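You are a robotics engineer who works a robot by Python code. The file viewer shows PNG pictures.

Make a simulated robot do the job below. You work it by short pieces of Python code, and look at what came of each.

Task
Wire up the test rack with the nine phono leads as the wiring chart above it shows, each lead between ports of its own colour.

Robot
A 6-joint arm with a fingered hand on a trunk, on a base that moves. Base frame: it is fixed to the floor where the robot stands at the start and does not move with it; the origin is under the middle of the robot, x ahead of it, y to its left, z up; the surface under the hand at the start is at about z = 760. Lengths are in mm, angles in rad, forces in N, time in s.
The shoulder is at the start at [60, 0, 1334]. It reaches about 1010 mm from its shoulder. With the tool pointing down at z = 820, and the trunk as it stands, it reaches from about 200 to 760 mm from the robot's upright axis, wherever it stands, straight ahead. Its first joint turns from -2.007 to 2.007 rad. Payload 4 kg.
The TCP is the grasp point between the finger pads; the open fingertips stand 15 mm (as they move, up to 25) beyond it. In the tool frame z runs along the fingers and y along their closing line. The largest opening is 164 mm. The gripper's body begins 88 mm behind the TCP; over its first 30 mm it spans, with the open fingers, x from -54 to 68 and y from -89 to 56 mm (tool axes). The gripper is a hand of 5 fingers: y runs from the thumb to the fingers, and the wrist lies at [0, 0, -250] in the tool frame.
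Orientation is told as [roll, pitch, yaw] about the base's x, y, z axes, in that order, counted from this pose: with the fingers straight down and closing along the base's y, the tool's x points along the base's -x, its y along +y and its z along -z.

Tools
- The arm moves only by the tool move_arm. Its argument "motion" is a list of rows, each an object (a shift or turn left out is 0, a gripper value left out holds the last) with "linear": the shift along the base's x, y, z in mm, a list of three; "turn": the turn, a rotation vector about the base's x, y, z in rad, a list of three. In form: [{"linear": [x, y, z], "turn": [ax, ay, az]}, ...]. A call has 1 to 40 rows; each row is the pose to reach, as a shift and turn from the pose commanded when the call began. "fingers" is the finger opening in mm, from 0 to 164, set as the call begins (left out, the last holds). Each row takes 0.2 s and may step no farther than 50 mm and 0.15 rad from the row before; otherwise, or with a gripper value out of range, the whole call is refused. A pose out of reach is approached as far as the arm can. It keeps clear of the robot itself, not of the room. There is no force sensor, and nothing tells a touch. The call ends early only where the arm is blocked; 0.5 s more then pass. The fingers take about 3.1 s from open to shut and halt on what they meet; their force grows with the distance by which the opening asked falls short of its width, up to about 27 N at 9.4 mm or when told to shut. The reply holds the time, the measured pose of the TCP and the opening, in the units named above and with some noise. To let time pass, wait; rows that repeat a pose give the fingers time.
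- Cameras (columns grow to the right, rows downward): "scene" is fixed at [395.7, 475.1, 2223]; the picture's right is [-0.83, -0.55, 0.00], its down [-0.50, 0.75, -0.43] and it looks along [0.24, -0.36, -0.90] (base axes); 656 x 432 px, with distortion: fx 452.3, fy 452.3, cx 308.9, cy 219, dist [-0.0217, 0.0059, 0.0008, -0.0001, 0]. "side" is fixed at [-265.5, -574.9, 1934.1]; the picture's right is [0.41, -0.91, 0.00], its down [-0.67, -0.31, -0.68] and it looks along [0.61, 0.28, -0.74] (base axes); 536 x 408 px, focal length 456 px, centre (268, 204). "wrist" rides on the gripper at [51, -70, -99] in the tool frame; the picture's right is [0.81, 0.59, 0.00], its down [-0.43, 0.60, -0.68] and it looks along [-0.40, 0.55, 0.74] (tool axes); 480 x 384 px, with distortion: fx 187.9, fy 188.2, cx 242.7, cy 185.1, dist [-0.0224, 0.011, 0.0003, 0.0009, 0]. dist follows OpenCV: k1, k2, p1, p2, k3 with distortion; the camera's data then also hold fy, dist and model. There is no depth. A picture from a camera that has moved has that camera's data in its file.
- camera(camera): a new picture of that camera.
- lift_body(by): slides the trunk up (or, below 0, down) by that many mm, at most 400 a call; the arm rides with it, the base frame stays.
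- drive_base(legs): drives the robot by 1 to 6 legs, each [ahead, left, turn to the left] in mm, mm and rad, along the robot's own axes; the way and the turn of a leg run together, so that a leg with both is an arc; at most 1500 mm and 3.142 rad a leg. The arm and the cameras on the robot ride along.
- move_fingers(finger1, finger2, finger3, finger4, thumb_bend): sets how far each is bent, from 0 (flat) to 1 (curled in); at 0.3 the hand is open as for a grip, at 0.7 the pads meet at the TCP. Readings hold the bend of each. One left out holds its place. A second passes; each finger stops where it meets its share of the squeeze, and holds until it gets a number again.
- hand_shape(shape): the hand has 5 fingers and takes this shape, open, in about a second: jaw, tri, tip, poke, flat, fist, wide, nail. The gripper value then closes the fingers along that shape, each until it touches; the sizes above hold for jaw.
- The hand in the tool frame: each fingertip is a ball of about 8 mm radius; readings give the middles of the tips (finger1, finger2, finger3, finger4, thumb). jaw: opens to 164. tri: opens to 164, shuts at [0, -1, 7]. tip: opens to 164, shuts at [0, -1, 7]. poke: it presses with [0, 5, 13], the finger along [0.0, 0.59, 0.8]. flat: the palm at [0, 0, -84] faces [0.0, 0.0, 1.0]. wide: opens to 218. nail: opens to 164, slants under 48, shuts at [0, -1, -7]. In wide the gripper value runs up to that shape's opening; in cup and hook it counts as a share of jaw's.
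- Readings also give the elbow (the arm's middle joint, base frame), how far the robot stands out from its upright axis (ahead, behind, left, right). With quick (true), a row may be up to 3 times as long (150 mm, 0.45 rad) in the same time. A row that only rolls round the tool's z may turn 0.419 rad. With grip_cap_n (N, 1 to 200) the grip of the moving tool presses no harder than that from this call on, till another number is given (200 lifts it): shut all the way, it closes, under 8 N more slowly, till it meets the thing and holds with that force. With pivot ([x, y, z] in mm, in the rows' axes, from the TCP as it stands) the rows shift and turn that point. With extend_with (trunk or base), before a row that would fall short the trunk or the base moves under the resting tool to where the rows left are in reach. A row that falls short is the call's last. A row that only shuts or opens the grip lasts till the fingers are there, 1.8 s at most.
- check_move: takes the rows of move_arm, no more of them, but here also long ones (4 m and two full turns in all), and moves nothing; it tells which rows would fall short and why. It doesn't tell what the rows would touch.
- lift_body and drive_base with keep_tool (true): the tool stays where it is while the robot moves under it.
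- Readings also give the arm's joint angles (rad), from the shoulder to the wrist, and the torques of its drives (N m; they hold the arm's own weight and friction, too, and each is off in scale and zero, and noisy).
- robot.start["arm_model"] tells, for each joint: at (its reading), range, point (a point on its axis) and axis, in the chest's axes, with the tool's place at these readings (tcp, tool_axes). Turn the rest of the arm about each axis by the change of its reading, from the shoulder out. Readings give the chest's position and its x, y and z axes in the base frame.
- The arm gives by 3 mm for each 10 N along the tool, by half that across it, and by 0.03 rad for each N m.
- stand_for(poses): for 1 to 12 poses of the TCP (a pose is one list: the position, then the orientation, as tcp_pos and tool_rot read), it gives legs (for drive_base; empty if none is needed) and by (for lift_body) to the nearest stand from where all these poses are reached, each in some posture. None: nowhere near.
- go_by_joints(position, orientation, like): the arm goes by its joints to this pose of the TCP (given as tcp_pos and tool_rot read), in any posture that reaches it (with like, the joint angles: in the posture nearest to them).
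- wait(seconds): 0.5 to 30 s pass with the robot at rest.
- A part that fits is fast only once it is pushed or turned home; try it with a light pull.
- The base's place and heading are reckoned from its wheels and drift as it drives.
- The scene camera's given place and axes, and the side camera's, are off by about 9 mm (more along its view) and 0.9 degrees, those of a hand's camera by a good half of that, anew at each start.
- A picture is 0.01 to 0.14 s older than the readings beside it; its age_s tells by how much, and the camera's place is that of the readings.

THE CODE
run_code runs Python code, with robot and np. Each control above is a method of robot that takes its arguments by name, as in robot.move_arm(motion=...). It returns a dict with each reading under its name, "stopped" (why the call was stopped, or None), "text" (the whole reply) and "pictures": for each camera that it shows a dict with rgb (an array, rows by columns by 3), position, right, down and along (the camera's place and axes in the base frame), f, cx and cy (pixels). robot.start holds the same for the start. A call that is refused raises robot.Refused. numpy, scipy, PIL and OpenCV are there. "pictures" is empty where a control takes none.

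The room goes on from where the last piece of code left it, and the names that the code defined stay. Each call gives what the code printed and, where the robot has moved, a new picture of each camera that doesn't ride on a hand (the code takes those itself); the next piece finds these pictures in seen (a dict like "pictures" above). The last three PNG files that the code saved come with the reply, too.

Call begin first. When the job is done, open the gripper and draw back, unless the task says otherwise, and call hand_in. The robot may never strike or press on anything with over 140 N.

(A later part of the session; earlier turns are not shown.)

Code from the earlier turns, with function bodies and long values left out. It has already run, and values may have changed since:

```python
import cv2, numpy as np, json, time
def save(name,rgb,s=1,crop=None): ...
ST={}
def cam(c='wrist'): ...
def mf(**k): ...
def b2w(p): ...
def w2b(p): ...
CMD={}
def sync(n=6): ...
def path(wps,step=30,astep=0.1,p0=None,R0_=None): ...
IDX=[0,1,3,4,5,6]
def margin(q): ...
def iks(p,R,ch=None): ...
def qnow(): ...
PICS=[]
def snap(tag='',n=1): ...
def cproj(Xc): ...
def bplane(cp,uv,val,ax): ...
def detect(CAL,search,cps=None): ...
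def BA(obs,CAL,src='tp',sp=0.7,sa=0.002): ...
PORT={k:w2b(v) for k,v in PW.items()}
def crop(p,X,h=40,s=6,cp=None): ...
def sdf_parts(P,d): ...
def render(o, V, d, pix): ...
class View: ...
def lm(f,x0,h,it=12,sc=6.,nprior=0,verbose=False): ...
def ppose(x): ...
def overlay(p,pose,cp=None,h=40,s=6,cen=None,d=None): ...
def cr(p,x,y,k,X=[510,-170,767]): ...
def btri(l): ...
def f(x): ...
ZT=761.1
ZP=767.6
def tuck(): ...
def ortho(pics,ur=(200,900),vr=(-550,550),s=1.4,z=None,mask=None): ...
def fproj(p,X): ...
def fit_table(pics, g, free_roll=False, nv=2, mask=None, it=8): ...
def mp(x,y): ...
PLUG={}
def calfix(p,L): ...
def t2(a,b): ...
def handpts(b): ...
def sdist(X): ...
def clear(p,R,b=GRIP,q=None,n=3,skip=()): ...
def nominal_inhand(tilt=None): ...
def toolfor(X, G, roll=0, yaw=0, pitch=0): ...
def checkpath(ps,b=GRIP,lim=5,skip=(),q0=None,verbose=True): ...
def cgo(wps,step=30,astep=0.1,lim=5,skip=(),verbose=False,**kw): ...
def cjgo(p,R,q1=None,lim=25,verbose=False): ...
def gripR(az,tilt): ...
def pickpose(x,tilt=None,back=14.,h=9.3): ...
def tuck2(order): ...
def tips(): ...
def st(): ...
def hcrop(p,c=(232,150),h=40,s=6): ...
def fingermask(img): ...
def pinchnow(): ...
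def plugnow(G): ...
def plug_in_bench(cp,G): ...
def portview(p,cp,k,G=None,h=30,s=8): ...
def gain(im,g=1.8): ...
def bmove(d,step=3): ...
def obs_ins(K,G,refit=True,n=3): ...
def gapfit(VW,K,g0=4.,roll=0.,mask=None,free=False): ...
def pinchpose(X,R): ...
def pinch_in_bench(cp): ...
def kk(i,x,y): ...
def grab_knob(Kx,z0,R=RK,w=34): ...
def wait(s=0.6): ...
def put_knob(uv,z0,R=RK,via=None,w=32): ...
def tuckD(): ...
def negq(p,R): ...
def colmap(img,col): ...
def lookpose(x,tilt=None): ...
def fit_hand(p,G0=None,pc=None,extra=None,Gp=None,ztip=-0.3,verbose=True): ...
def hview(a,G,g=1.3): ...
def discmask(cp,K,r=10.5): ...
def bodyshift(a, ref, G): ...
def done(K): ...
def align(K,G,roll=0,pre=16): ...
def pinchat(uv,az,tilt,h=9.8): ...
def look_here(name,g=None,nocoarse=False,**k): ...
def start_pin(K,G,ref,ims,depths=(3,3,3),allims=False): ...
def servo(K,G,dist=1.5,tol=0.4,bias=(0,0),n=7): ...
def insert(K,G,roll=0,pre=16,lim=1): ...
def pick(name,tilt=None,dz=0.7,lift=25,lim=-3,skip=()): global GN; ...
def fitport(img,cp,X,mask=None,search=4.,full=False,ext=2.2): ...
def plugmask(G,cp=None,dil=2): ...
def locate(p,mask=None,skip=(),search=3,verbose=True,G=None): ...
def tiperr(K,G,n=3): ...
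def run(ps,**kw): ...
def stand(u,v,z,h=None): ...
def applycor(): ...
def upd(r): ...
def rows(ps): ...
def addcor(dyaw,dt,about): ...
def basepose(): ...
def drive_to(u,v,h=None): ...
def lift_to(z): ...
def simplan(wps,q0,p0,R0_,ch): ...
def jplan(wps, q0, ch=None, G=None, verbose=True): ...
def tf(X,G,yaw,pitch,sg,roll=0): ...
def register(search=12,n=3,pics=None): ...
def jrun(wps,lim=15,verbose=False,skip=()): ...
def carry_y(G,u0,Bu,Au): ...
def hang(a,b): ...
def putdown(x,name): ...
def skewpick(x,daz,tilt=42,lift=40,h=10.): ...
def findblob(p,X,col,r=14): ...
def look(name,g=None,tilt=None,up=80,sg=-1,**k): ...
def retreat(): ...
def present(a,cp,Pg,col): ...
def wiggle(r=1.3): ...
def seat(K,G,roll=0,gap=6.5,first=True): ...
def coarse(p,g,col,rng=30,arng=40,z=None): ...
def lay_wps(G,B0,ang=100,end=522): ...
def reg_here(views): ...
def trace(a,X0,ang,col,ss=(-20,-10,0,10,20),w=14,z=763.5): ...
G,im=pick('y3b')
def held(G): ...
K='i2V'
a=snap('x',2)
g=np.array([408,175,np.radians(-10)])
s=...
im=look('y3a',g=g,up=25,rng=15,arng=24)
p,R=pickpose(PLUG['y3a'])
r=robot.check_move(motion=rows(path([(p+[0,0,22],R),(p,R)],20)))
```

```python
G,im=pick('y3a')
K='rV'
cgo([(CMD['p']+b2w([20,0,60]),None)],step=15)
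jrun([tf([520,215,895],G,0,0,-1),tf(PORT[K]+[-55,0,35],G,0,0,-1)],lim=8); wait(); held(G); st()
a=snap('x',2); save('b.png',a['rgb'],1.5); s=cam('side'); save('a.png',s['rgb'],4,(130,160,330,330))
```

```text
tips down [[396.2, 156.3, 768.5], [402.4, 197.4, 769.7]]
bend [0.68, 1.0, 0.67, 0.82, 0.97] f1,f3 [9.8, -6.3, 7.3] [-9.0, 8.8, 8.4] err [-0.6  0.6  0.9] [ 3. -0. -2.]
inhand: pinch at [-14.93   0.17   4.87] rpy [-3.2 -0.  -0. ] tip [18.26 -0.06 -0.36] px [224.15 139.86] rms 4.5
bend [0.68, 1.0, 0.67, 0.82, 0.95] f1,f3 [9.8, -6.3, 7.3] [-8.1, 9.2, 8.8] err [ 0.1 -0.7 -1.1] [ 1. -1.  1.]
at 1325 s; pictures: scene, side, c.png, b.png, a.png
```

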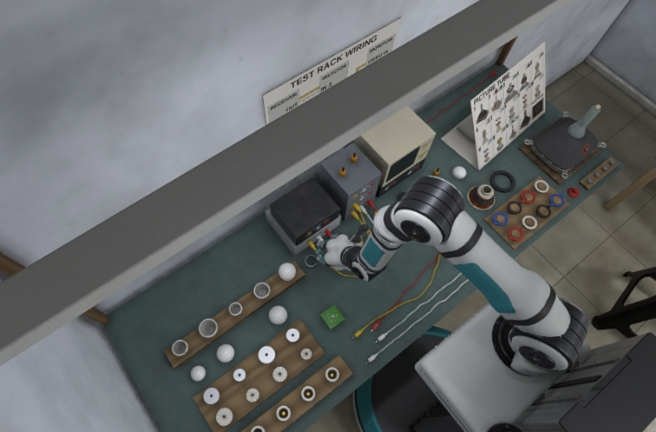

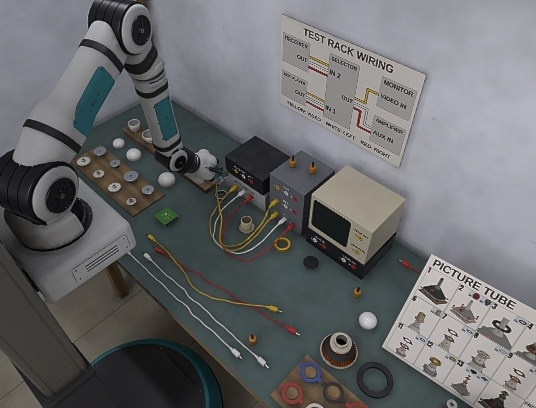

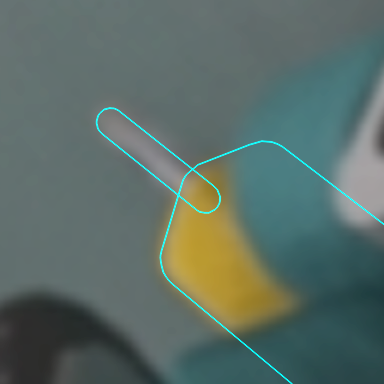

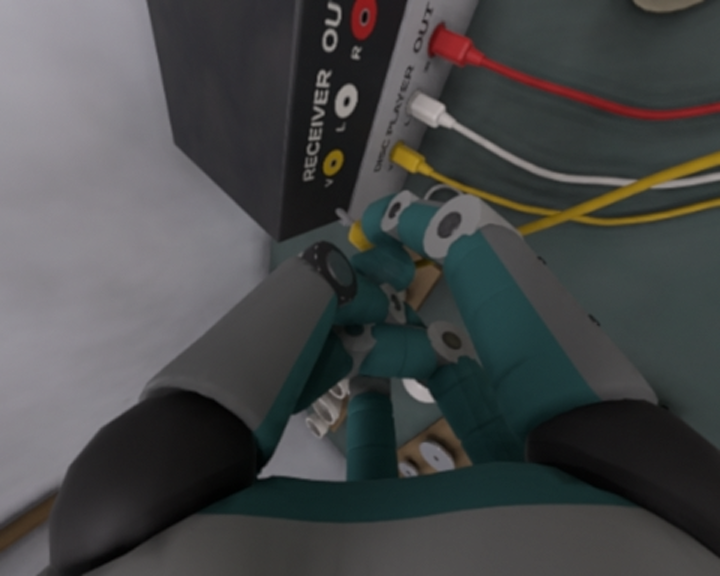

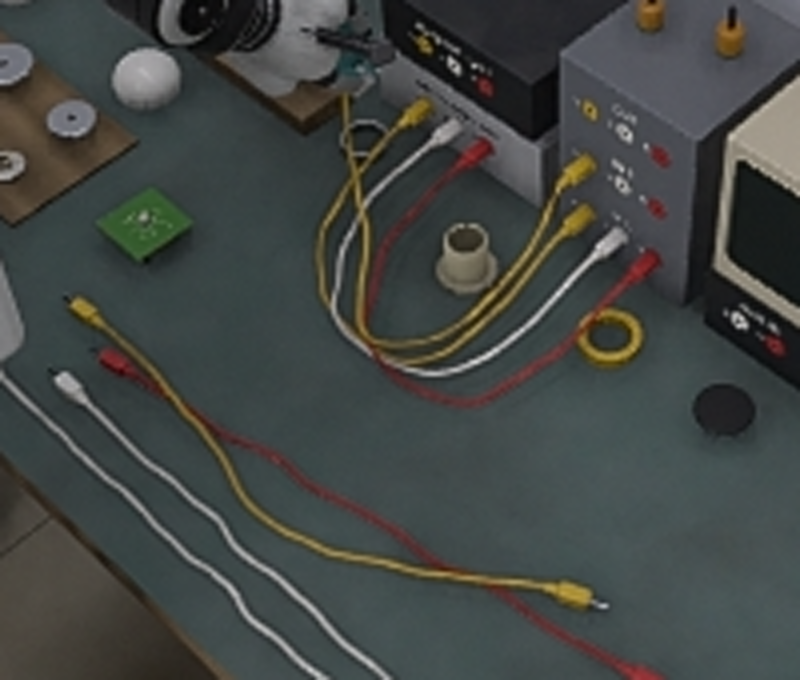

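```python
insert(K,G,0); save('b.png',cam()['rgb'],1.5)
```

```text
inhand: pinch at [-13.54   0.11   4.64] rpy [ 0.3 -1.5  0.4] tip [16.8   0.28  0.14] px [224.89 141.4 ] rms 9.2
servo 4 [-0.24 -0.2   0.01]
tip [ 0.3  0.3 -0.4] sh [1. 0.] dep -0.7 dT -0.1 | tip [ 3.   0.2 -0.4] sh [1.75 1.25] dep 0.8 dT -0.9 | tip [ 5.2  0.  -0.9] sh [2.25 1.5 ] dep 2.5 dT -2.2
tip [ 7.9  0.2 -0.9] sh [2.25 1.5 ] dep 5.2 dT 0.4 | tip [ 9.3  0.3 -0.5] sh [3.   1.75] dep 5.9 dT -0.7
behind [-38.5  -0.3   1. ] | [-38.1  -1.   -0.5] F4 s16 | [-36.9  -0.2  -1.7] F6 s17 | wig | [-36.   -1.3  -0.4] F7 s17 | wig | [-32.9  -0.2   0.7] F2 s16 | [-28.8  -0.6   3.8] F8 s16
gap 0.07 roll 5.2 pitch 1.0 yaw 0.8 rms 9.4
at 1365 s; pictures: scene, side, a.png, b.png
```

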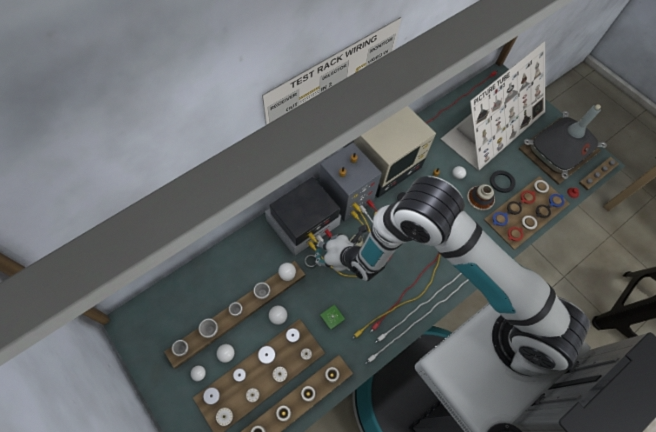

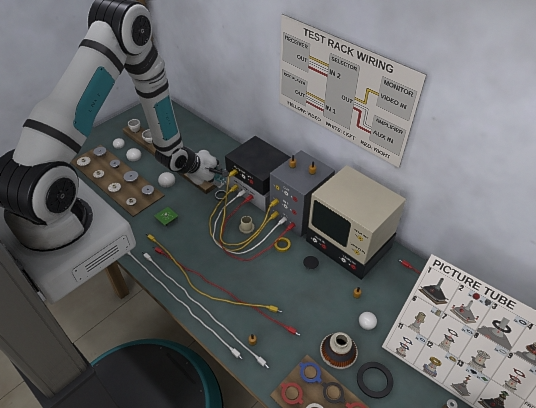

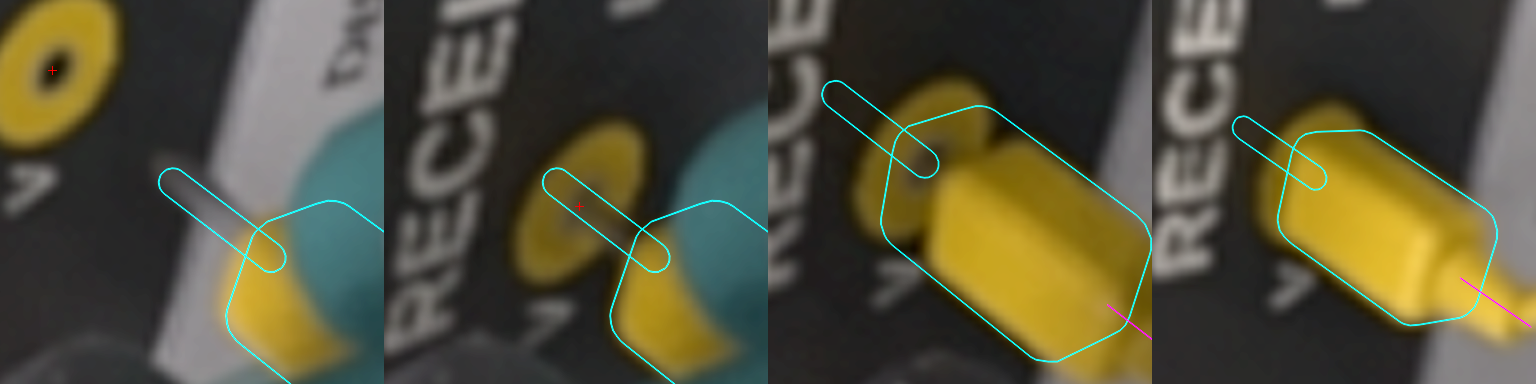

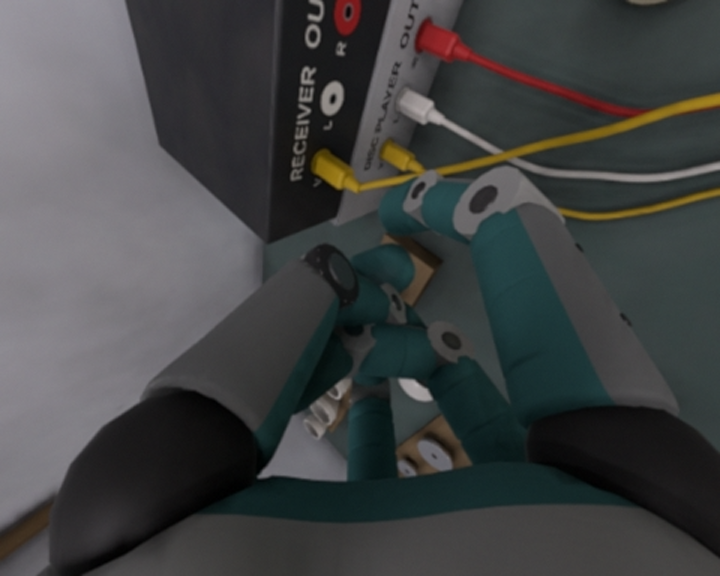

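```python
retreat()
PLUG['w3b']=np.array([265,-205,-np.pi/2]); PLUG['w3a']=np.array([266,290,np.pi/2])
for n in ('w2b','w3b'):
    for t in (42,35,28):
        p,R=pickpose(PLUG[n],t); print(n,t,clear(p,R,[.63,1,.63,.82,.95]),[(q[IDX].round(2).tolist(),round(margin(q),2)) for q in iks(p,R) if q[5]<0], clear(*lookpose(PLUG[n],t),[.63,1,.63,.82,.95],n=1))
m=ortho([cam('side')],ur=(221,720),vr=(-349,400),s=1.2); save('a.png',m)
```

```text
w2b 42 [(0.0, 'table', 17), (0.6, 'knob3', 22), (68.0, 'board4', 53)] [([0.69, 1.38, 2.02, 0.72, -0.91, -2.26], np.float64(0.5))] [(5.3, 'knob3', 53)]
w2b 35 [(0.2, 'table', 17), (0.5, 'knob3', 22), (67.0, 'board4', 63)] [([0.75, 1.32, 2.03, 0.65, -0.76, -2.29], np.float64(0.53))] [(5.6, 'knob3', 53)]
w2b 28 [(0.5, 'table', 17), (3.1, 'knob3', 22), (61.5, 'board4', 62)] [([0.81, 1.26, 2.03, 0.61, -0.61, -2.32], np.float64(0.54))] [(5.8, 'knob3', 53)]
w3b 42 [(0.0, 'table', 17), (14.2, 'knob3', 50), (135.4, 'board4', 53)] [([0.55, 1.42, 2.14, 0.73, -1.01, -2.09], np.float64(0.4))] [(45.0, 'table', 17)]
w3b 35 [(0.2, 'table', 17), (13.4, 'knob3', 49), (131.1, 'board4', 59)] [([0.64, 1.36, 2.17, 0.63, -0.89, -2.12], np.float64(0.4))] [(45.2, 'table', 17)]
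w3b 28 [(0.5, 'table', 17), (12.2, 'knob3', 47), (123.9, 'board4', 59)] [([0.73, 1.3, 2.18, 0.54, -0.75, -2.15], np.float64(0.39))] [(45.5, 'table', 17)]
at 1367 s; pictures: scene, side, a.png
```

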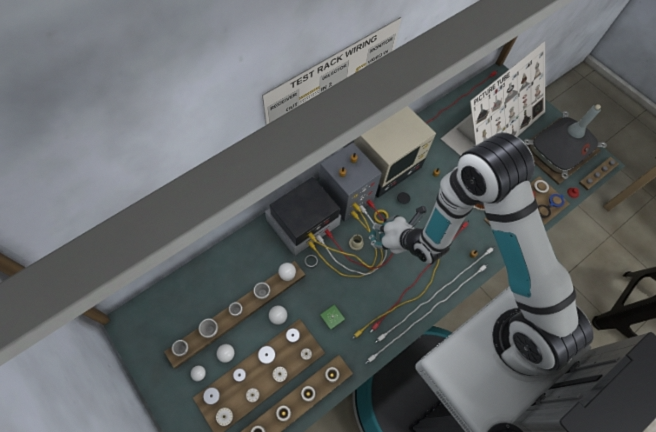

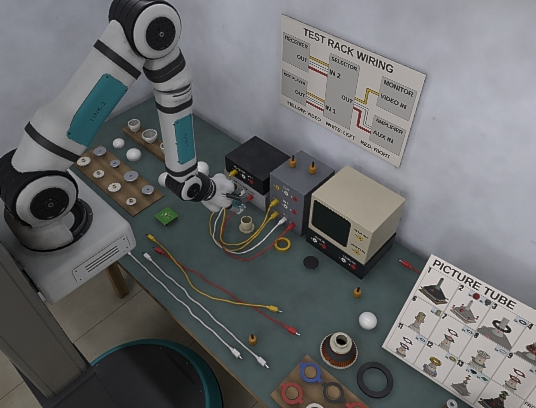

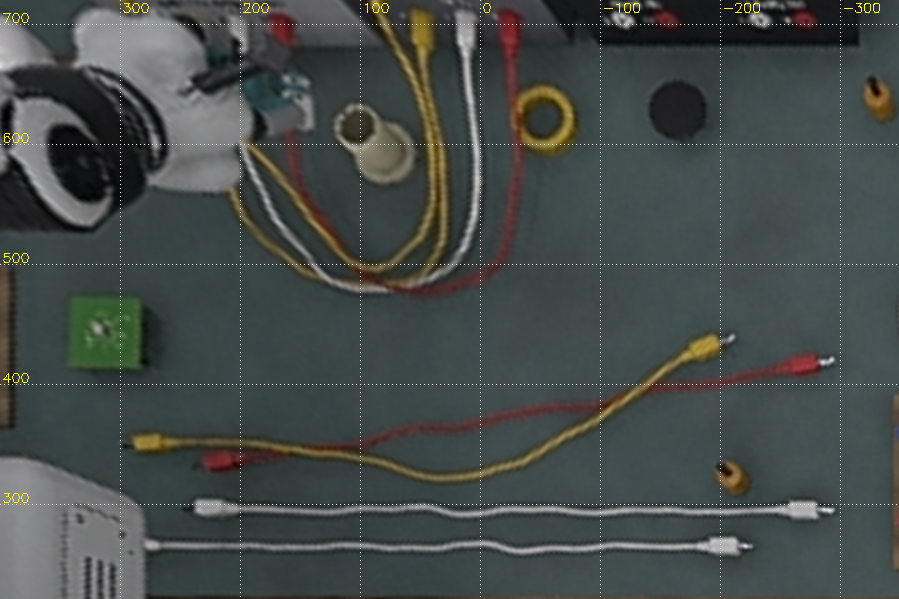

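```python
x=PLUG['w2b']; e=np.array([np.cos(x[2]),np.sin(x[2])])
for daz in (10,15,20,25):
    p,R=pinchat(x[:2]-1.5*e,np.degrees(x[2])+daz,42,h=10); print(daz,clear(p,R,[.63,1,.63,.82,.95],n=2),clear(p,R,[.68,1,.68,.82,.97],n=2),[round(margin(q),2) for q in iks(p,R) if q[5]<0])
xs=x+[0,0,np.radians(22)]; p,R=lookpose(xs); print(clear(p,R,ST['bend']))
jrun([(*pinchat([400,-100],-35,42,h=170),-1),(p+[0,0,60],R,-1)],lim=15); cgo([(p,R)],lim=10); wait(); st()
im=look_here('w2b',rng=10,arng=12); save('a.png',im)
```

```text
10 [(-4.6, 'knob3', 40), (0.7, 'table', 17)] [(-6.8, 'knob3', 40), (4.4, 'table', 17)] [np.float64(0.42)]
15 [(-7.8, 'knob3', 40), (0.7, 'table', 17)] [(-9.4, 'knob3', 41), (4.4, 'table', 17)] [np.float64(0.39)]
20 [(-11.6, 'knob3', 43), (0.7, 'table', 17)] [(-14.7, 'knob3', 41), (4.4, 'table', 17)] [np.float64(0.36)]
25 [(-16.9, 'knob3', 43), (0.7, 'table', 17)] [(-16.7, 'knob3', 43), (4.4, 'table', 17)] [np.float64(0.33)]
[(21.6, 'knob3', 53), (45.5, 'table', 17), (128.6, 'board4', 17)]
Traceback (most recent call last):
  File "code120", line 5, in <module>
    jrun([(*pinchat([400,-100],-35,42,h=170),-1),(p+[0,0,60],R,-1)],lim=15); cgo([(p,R)],lim=10); wait(); st()
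    ~~~~^^^^^^^^^^^^^^^^^^^^^^^^^^^^^^^^^^^^^^^^^^^^^^^^^^^^^^^^^^^^^^^^^^^
  File "code70", line 4, in jrun
    if w[0]<lim or m<0.04: raise RuntimeError('jrun %s %s'%(w,m))
                           ^^^^^^^^^^^^^^^^^^^^^^^^^^^^^^^^^^^^^^
RuntimeError: jrun (66.4, 'beam', 126) 0.0015862053605277815
at 1367 s; pictures: none, as the robot has not moved
```

```python
for t in (42,30,20,10):
    o=[]
    for daz in (-30,-20,-10,0):
        p,R=pinchat(x[:2]-1.5*e,np.degrees(x[2])+daz,t,h=10); o.append((daz,min(clear(p,R,b_,n=1,skip=('table',))[0] for b_ in ([.63,1,.63,.82,.95],[.68,1,.68,.82,.97])),[round(float(margin(q)),2) for q in iks(p,R) if q[5]<0]))
    print(t,o)
```

```text
42 [(-30, (-15.6, 'knob3', 22), [0.57]), (-20, (-17.0, 'knob3', 22), [0.64]), (-10, (-9.6, 'knob3', 22), [0.58]), (0, (-2.2, 'knob3', 89), [0.5])]
30 [(-30, (-5.8, 'knob3', 23), [0.54]), (-20, (-6.8, 'knob3', 23), [0.62]), (-10, (-4.1, 'knob3', 22), [0.57]), (0, (2.4, 'knob3', 22), [0.53])]
20 [(-30, (1.8, 'knob3', 23), [0.48]), (-20, (1.3, 'knob3', 23), [0.56]), (-10, (3.3, 'knob3', 23), [0.59]), (0, (7.6, 'knob3', 23), [0.56])]
10 [(-30, (11.0, 'knob3', 23), [0.23]), (-20, (10.6, 'knob3', 23), [0.33]), (-10, (11.9, 'knob3', 23), [0.41]), (0, (14.5, 'knob3', 23), [0.47])]
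at 1367 s; pictures: none, as the robot has not moved
```

```python
p,R=lookpose(xs)
jrun([(*pinchat([470,-100],-35,42,h=150),-1),(p+b2w([20,-20,40]),R,-1)],lim=15); cgo([(p,R)],lim=10); wait(); st()
im=look_here('w2b',rng=10,arng=12); save('a.png',im); save('b.png',ortho([PICS[-1]],ur=(231,380),vr=(-329,-150),s=4,z=ZT))
```

```text
bend [0.64, 1.0, 0.64, 0.82, 0.96] f1,f3 [19.2, -7.1, 5.7] [-12.0, 16.0, 7.0] err [-2.1 -1.6  0.5] [ 4.  1. -1.]
w2b [ 292.737 -271.233   -1.577] -90.3 was [ 295.416 -271.978   -1.587] 3.5 1
at 1373 s; pictures: scene, side, a.png, b.png
```

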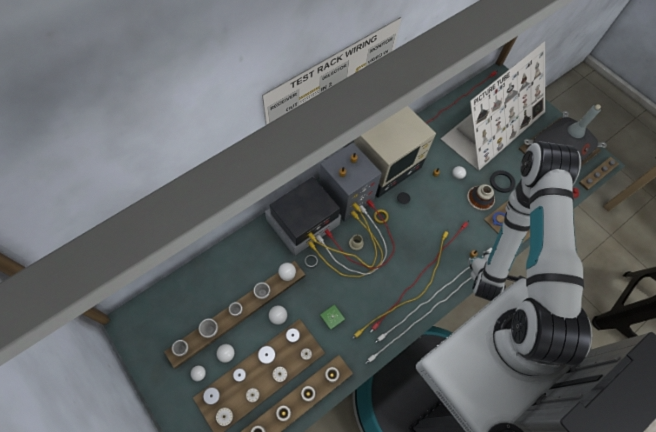

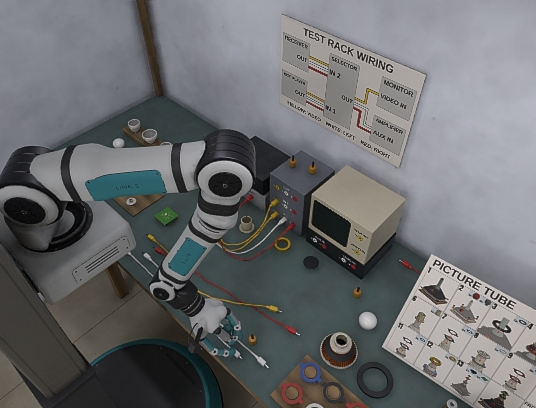

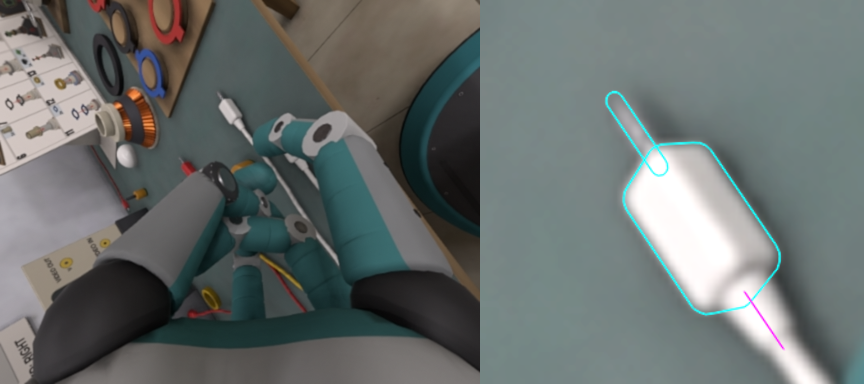

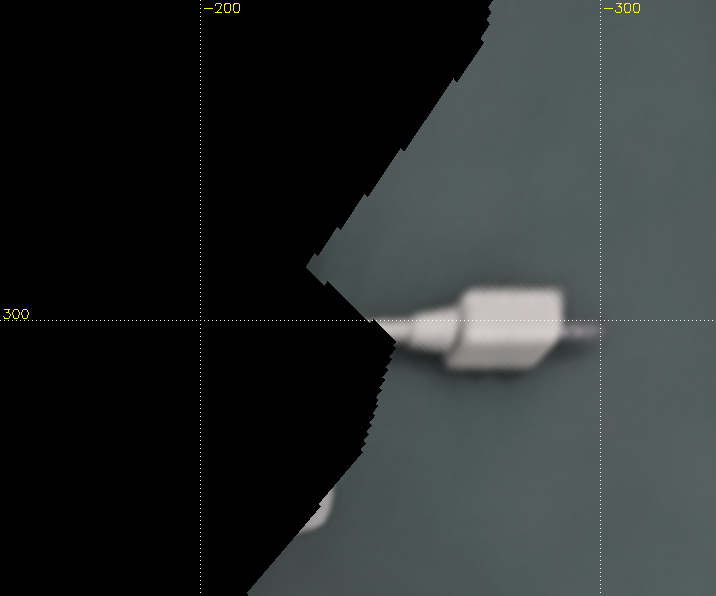

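```python
x=PLUG['w2b']; e=np.array([np.cos(x[2]),np.sin(x[2])]); p,R=pinchat(x[:2]-1.5*e,np.degrees(x[2]),15,h=9.8)
mf(finger1=.625,finger3=.625)
cgo([(CMD['p']+b2w([15,-20,30]),None)],lim=10); jrun([(p+[0,0,70],R,-1)],lim=15)
im=skewpick(x,0,tilt=15,lift=60,h=9.8); save('a.png',im); held(None)
save('b.png',cam('side')['rgb'],4,(150,240,330,400))
```

```text
[(1.4, 'table', 17), (11.8, 'knob3', 23), (49.5, 'board4', 59)]
tips [[269.7, -266.0, 771.2], [314.5, -267.5, 769.5]]
bend [0.68, 1.0, 0.68, 0.82, 0.98] f1,f3 [11.1, -4.5, 8.6] [-8.1, 7.2, 6.4] err [-0.3  0.4 -0.4] [2. 2. 2.]
bend [0.67, 1.0, 0.68, 0.82, 0.96] f1,f3 [11.1, -4.5, 8.6] [-8.1, 7.2, 6.4] err [-0.8 -0.3 -0. ] [1. 2. 2.]
at 1387 s; pictures: scene, side, a.png, b.png
```

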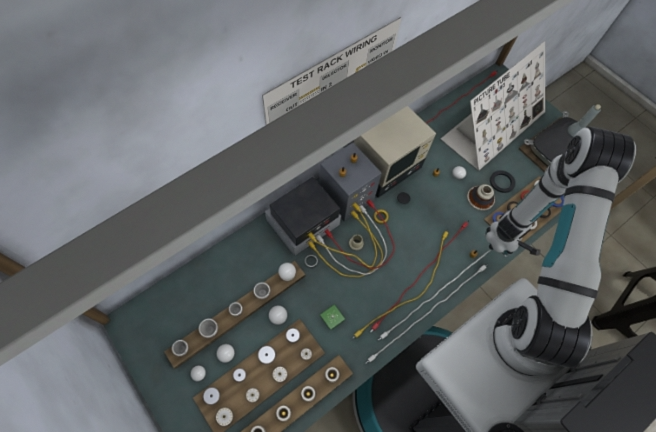

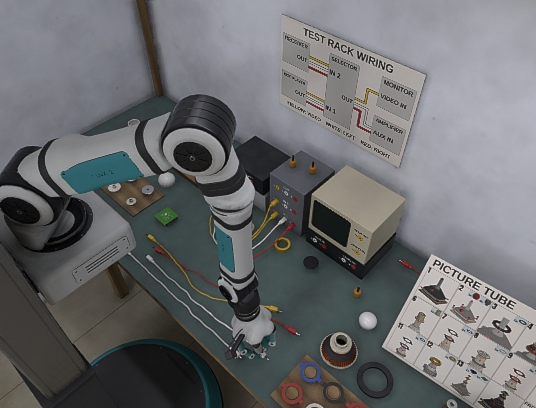

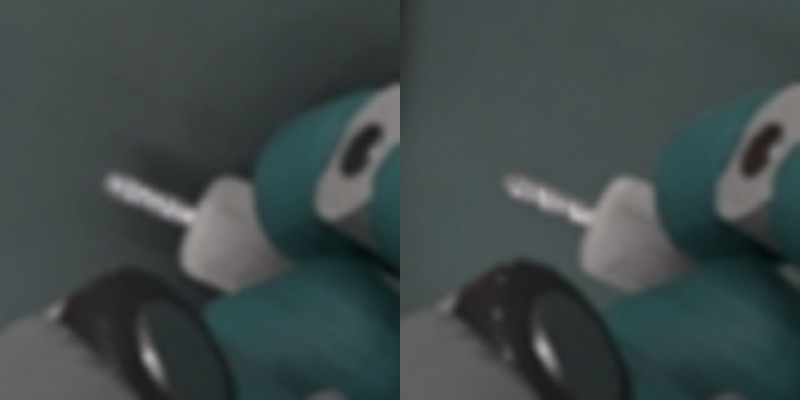

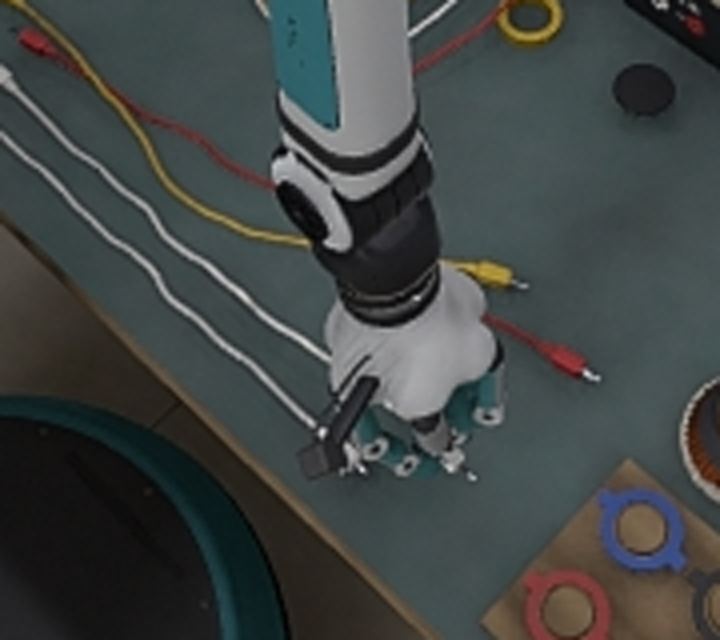

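```python
cgo([(CMD['p']+b2w([0,15,80]),None)],step=15)
jrun([(*pinchat([400,-220],-75,15,h=150),-1),(*pinchat([515,-205],-62,15,h=70),-1)],lim=15); held(None)
p,R=pinchat([520,-212],-62,15,h=11.3); cgo([(p+[0,0,15],R)],step=12,lim=3); cgo([(p,R)],step=5,lim=-1); wait()
mf(finger1=.66,finger3=.66); mf(finger1=.63,finger3=.63); cgo([(p+[0,0,30],R)],step=8,lim=-1); cgo([(p+[0,0,80],R)],lim=10)
im=look('w2b',g=np.array([521,-214,np.radians(-62)]),up=30,rng=12,arng=20); save('a.png',im)
m=ortho([cam('side')],ur=(221,720),vr=(-349,400),s=1.2); save('b.png',m)
```

```text
Traceback (most recent call last):
  File "code124", line 2, in <module>
    jrun([(*pinchat([400,-220],-75,15,h=150),-1),(*pinchat([515,-205],-62,15,h=70),-1)],lim=15); held(None)
    ~~~~^^^^^^^^^^^^^^^^^^^^^^^^^^^^^^^^^^^^^^^^^^^^^^^^^^^^^^^^^^^^^^^^^^^^^^^^^^^^^^^^^^^^^^^
  File "code70", line 4, in jrun
    if w[0]<lim or m<0.04: raise RuntimeError('jrun %s %s'%(w,m))
                           ^^^^^^^^^^^^^^^^^^^^^^^^^^^^^^^^^^^^^^
RuntimeError: jrun (63.4, 'table', 17) -0.018938655604252563
at 1389 s; pictures: scene, side
```

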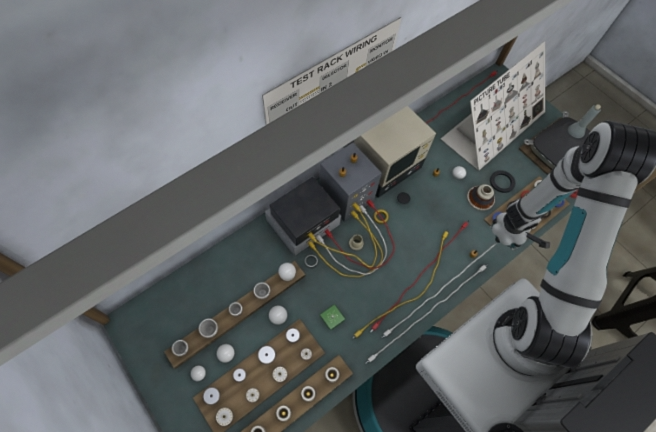

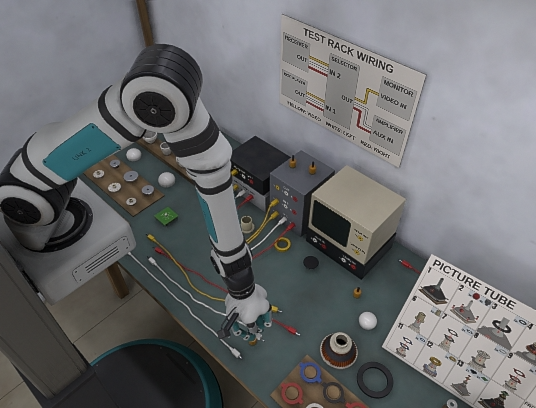

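```python
print(qnow().round(2))
for uv,az,t,h in [([400,-220],-75,15,150),([400,-220],-85,25,150),([515,-205],-62,15,70),([515,-205],-80,15,70),([520,-212],-62,15,11),([520,-212],-80,15,11),([520,-212],-90,15,11),([520,-212],-45,15,11)]:
    print(uv,az,t,h,[(q[IDX].round(2).tolist(),round(float(margin(q)),2)) for q in iks(*pinchat(uv,az,t,h=h))])
```

```text
[ 0.9   0.78  0.    2.27  0.96 -0.2  -2.81]
[400, -220] -75 15 150 [([0.66, 0.81, 2.15, 1.38, -0.16, 3.02], -0.02), ([0.66, 0.81, 2.15, -1.77, 0.16, -0.12], 0.41)]
[400, -220] -85 25 150 [([0.56, 0.84, 2.19, 1.15, -0.38, -2.76], 0.24), ([0.56, 0.84, 2.19, -1.99, 0.38, 0.38], 0.38)]
[515, -205] -62 15 70 [([0.51, 1.1, 1.79, -1.33, 0.14, -0.63], 0.78), ([0.51, 1.1, 1.79, 1.81, -0.14, 2.51], 0.5)]
[515, -205] -80 15 70 [([0.48, 1.11, 1.74, -1.04, 0.24, -0.59], 0.82), ([0.48, 1.11, 1.74, 2.1, -0.24, 2.55], 0.46)]
[520, -212] -62 15 11 [([0.52, 1.26, 1.64, -1.49, 0.14, -0.48], 0.92), ([0.52, 1.26, 1.64, 1.65, -0.14, 2.66], 0.34)]
[520, -212] -80 15 11 [([0.49, 1.27, 1.6, -1.12, 0.23, -0.52], 0.97), ([0.49, 1.27, 1.6, 2.03, -0.23, 2.62], 0.38)]
[520, -212] -90 15 11 [([0.48, 1.28, 1.57, -0.96, 0.28, -0.5], 1.0), ([0.48, 1.28, 1.57, 2.18, -0.28, 2.65], 0.36)]
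[520, -212] -45 15 11 [([0.55, 1.26, 1.67, 1.0, -0.07, 2.99], 0.01), ([0.55, 1.26, 1.67, -2.14, 0.07, -0.15], 0.72)]
at 1389 s; pictures: none, as the robot has not moved
```

```python
jrun([(*pinchat([420,-215],-75,15,h=150),1),(*pinchat([515,-205],-68,15,h=70),1)],lim=15); held(None); print(qnow().round(2))
p,R=pinchat([520,-212],-68,15,h=11.3); cgo([(p+[0,0,15],R)],step=12,lim=3); cgo([(p,R)],step=5,lim=-1); wait()
mf(finger1=.66,finger3=.66); mf(finger1=.63,finger3=.63); cgo([(p+[0,0,30],R)],step=8,lim=-1); cgo([(p+[0,0,100],R)],lim=10)
im=look('w2b',g=np.array([521,-214,np.radians(-68)]),up=60,rng=12,arng=20); save('a.png',im)
m=ortho([cam('side')],ur=(221,720),vr=(-349,400),s=1.2); save('b.png',m)
```

```text
[ 0.5   1.1   0.    1.78 -1.22  0.17 -0.64]
w2b [ 522.559 -217.583   -1.146] -65.7 was [ 521.    -214.      -1.187] 3.4 1
[(-0.2, 'table', 17), (39.1, 'disc', 43), (85.2, 'yring', 41)]
at 1409 s; pictures: scene, side, a.png, b.png
```

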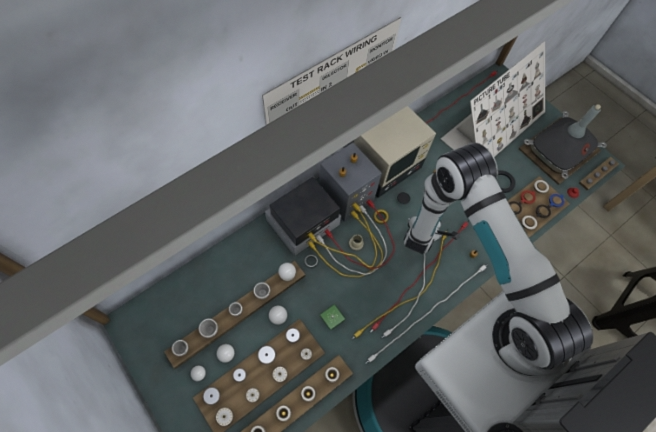

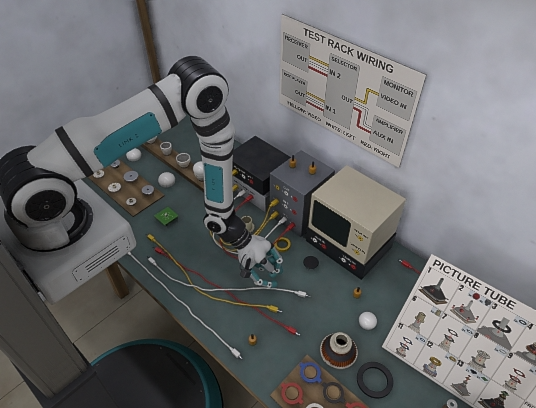

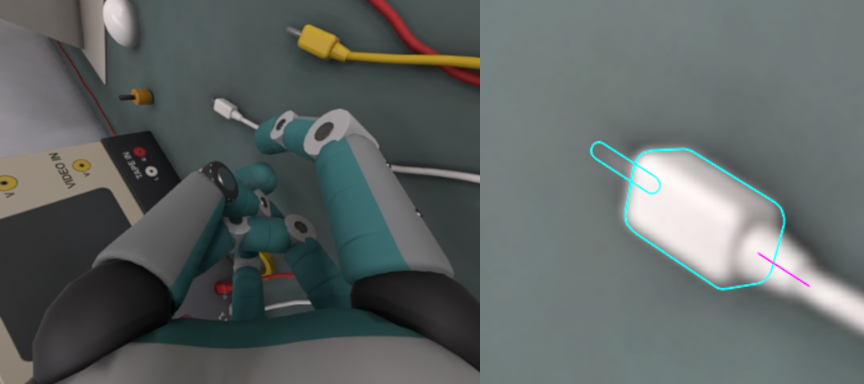

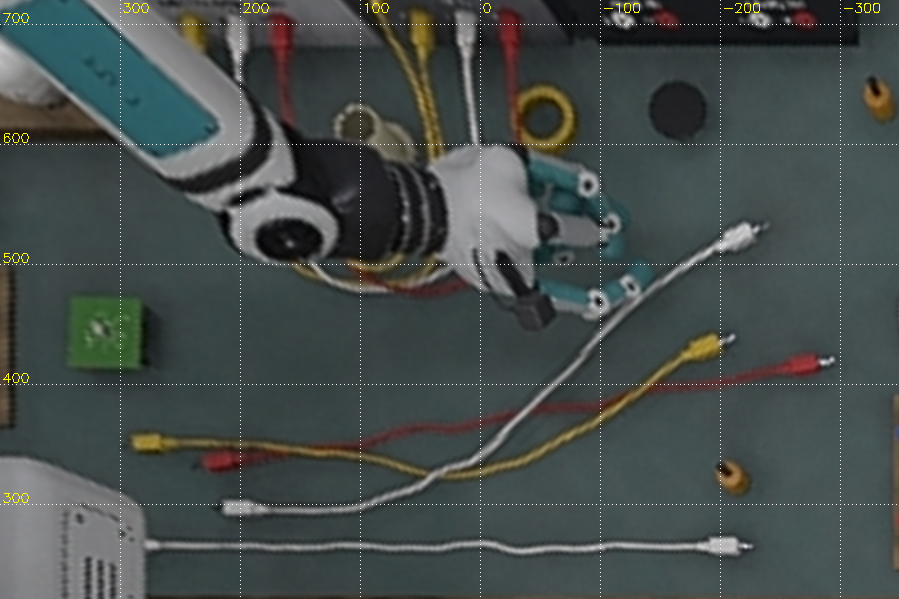

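```python
G,im=pick('w2b')
K='i2L'; roll=16
print([clear(*toolfor(PORT[K]+[-d,0,0],G,roll),ST['bend'],n=2) for d in (30,6)])
cgo([(CMD['p']+[0,0,70],None)],step=15)
jrun([tf([560,-130,905],G,-35,0,-1),tf([595,-30,910],G,-5,0,-1,roll),tf(PORT[K]+[-55,0,35],G,0,0,-1,roll)],lim=8); wait(); held(G)
a=snap('x',2); save('b.png',a['rgb'],1.5); s=cam('side'); save('a.png',s['rgb'],4,(130,160,330,330))
```

```text
tips down [[501.7, -222.8, 768.9], [539.7, -205.1, 769.9]]
bend [0.68, 1.0, 0.68, 0.82, 0.96] f1,f3 [10.2, -5.6, 6.9] [-8.3, 7.6, 6.3] err [-0.8 -0.9 -0.1] [ 3.  3. -1.]
inhand: pinch at [-15.81  -0.38   5.13] rpy [-3.9  1.   3.3] tip [18.05  1.52 -0.43] px [223.89 141.73] rms 3.9
[[(11.0, 'ci2V', 50), (23.1, 'pi2V', 53)], [(8.7, 'pi2V', 51), (11.0, 'ci2V', 50)]]
at 1423 s; pictures: scene, side, c.png, b.png, a.png
```

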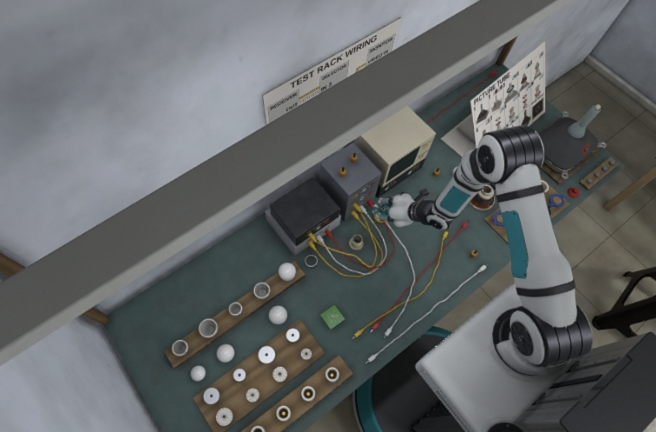

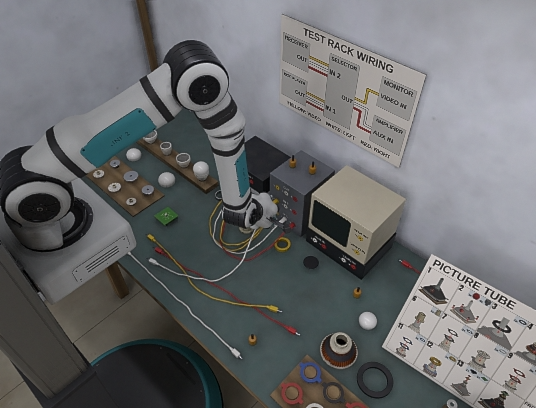

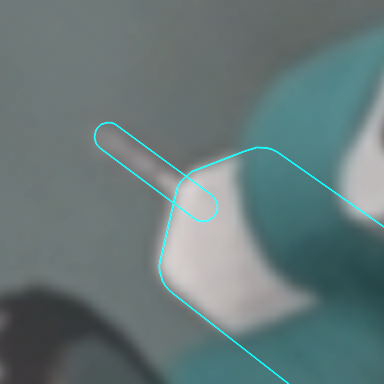

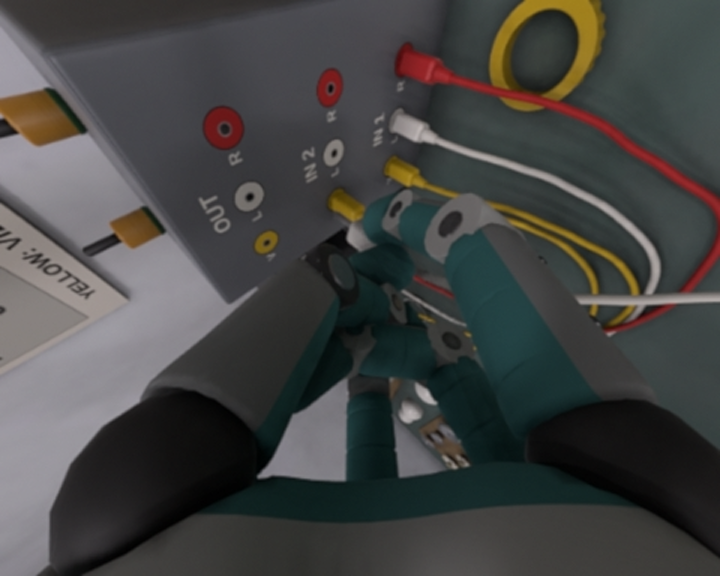

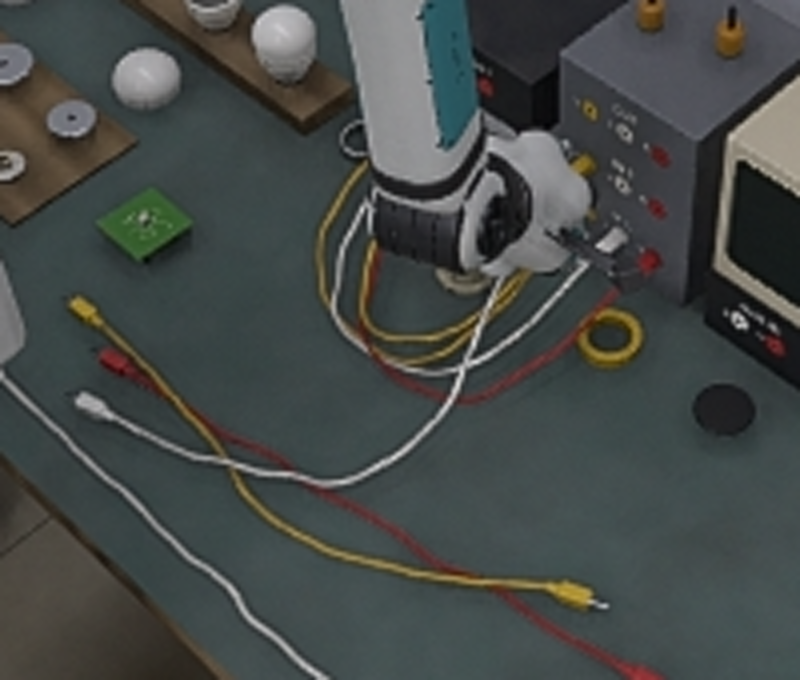

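```python
insert(K,G,roll); save('b.png',cam()['rgb'],1.5)
```

```text
inhand: pinch at [-16.31  -0.42   5.1 ] rpy [-1.6  0.3  3.8] tip [18.65  2.04 -0.2 ] px [222.98 141.94] rms 5.2
servo 1 [-0.15  0.17 -0.23]
tip [ 1.   0.7 -0.1] sh [0.25 0.  ] dep 0.8 dT -0.0 | tip [ 3.3  0.8 -0.1] sh [1.25 0.25] dep 2.0 dT -0.1 | tip [ 5.7  1.2 -0.1] sh [2.  0.5] dep 3.7 dT -1.6
tip [ 7.3  1.1 -0. ] sh [3. 1.] dep 4.2 dT -0.7 | tip [ 9.9  1.  -0.6] sh [2.5  1.25] dep 7.1 dT -0.5
behind [-38.6   0.2   0.7] | [-37.1  -0.7   2.1] F3 s15 | [-36.5  -0.4   1.6] F3 s14 | wig | [-32.8  -1.1   3.5] F8 s15 | [-30.6  -0.5   3.6] F7 s15 | [-29.8  -0.7   3.5] F9 s15 | [-29.8  -0.7   2.8] F3 s15 | [-29.8  -0.6   1.8] F4 s16 | [-28.7  -0.9   3.7] F16 s15
gap -0.84 roll 23.1 pitch -4.6 yaw -1.6 rms 3.5
at 1461 s; pictures: scene, side, a.png, b.png
```

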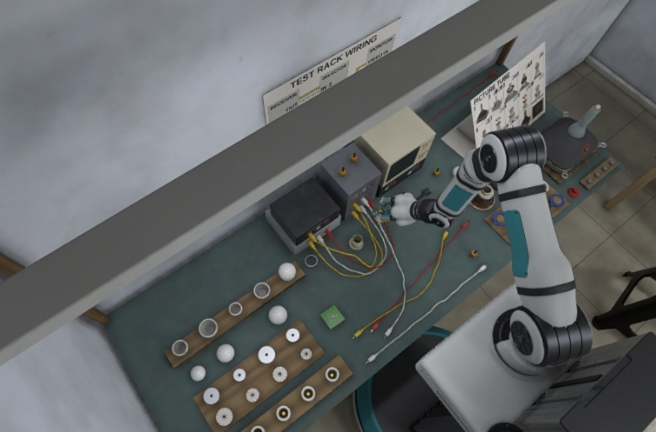

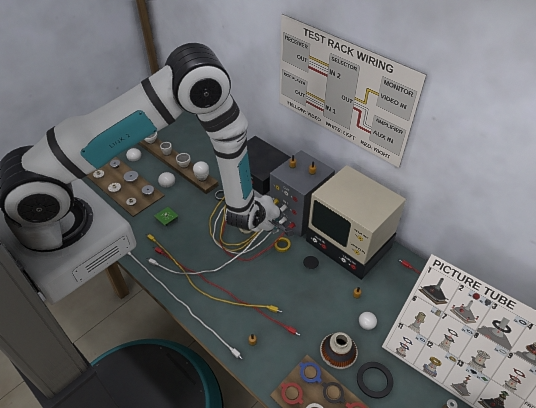

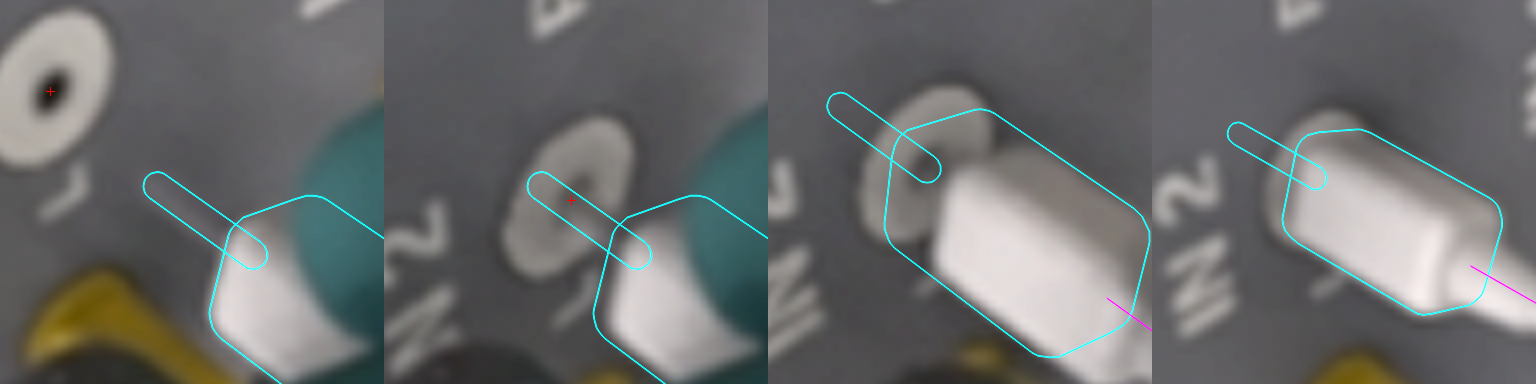

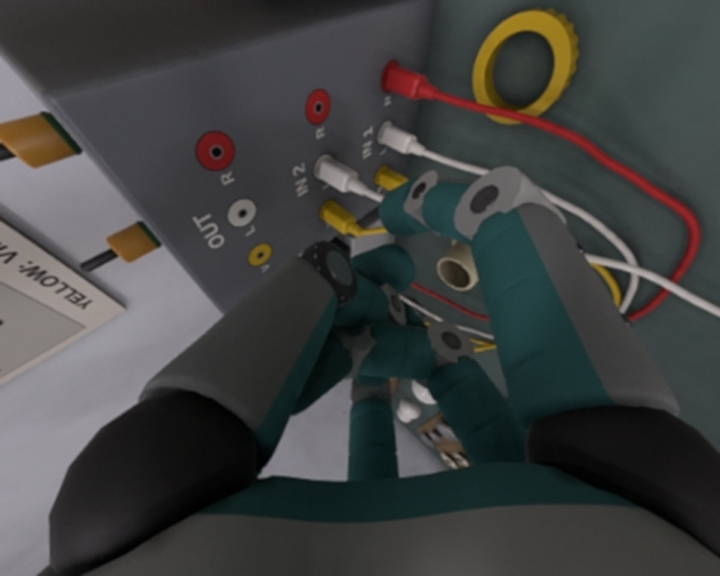

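```python
cgo([(CMD['p']+b2w([-20,0,60]),None)],lim=0)
m=ortho([cam('scene')],ur=(231,430),vr=(51,350),s=3,z=ZP); save('b.png',m)
jrun([(*pinchat([450,80],45,42,h=170),-1)],lim=15)
im=look('w2a',g=np.array([296,190,np.radians(105)]),up=50,rng=15,arng=24); st(); save('a.png',im)
```

```text
w2a [293.138 192.561   1.802] 103.3 was [296.    190.      1.833] 2.9 1
[(-0.2, 'table', 17), (110.5, 'pcb', 10), (160.0, 'board3', 17)]
bend [0.64, 1.0, 0.64, 0.82, 0.96] f1,f3 [18.6, -4.9, 5.7] [-11.9, 17.3, 6.4] err [-2.3  0.7  0.8] [ 3.  6. -0.]
at 1469 s; pictures: scene, side, b.png, a.png
```

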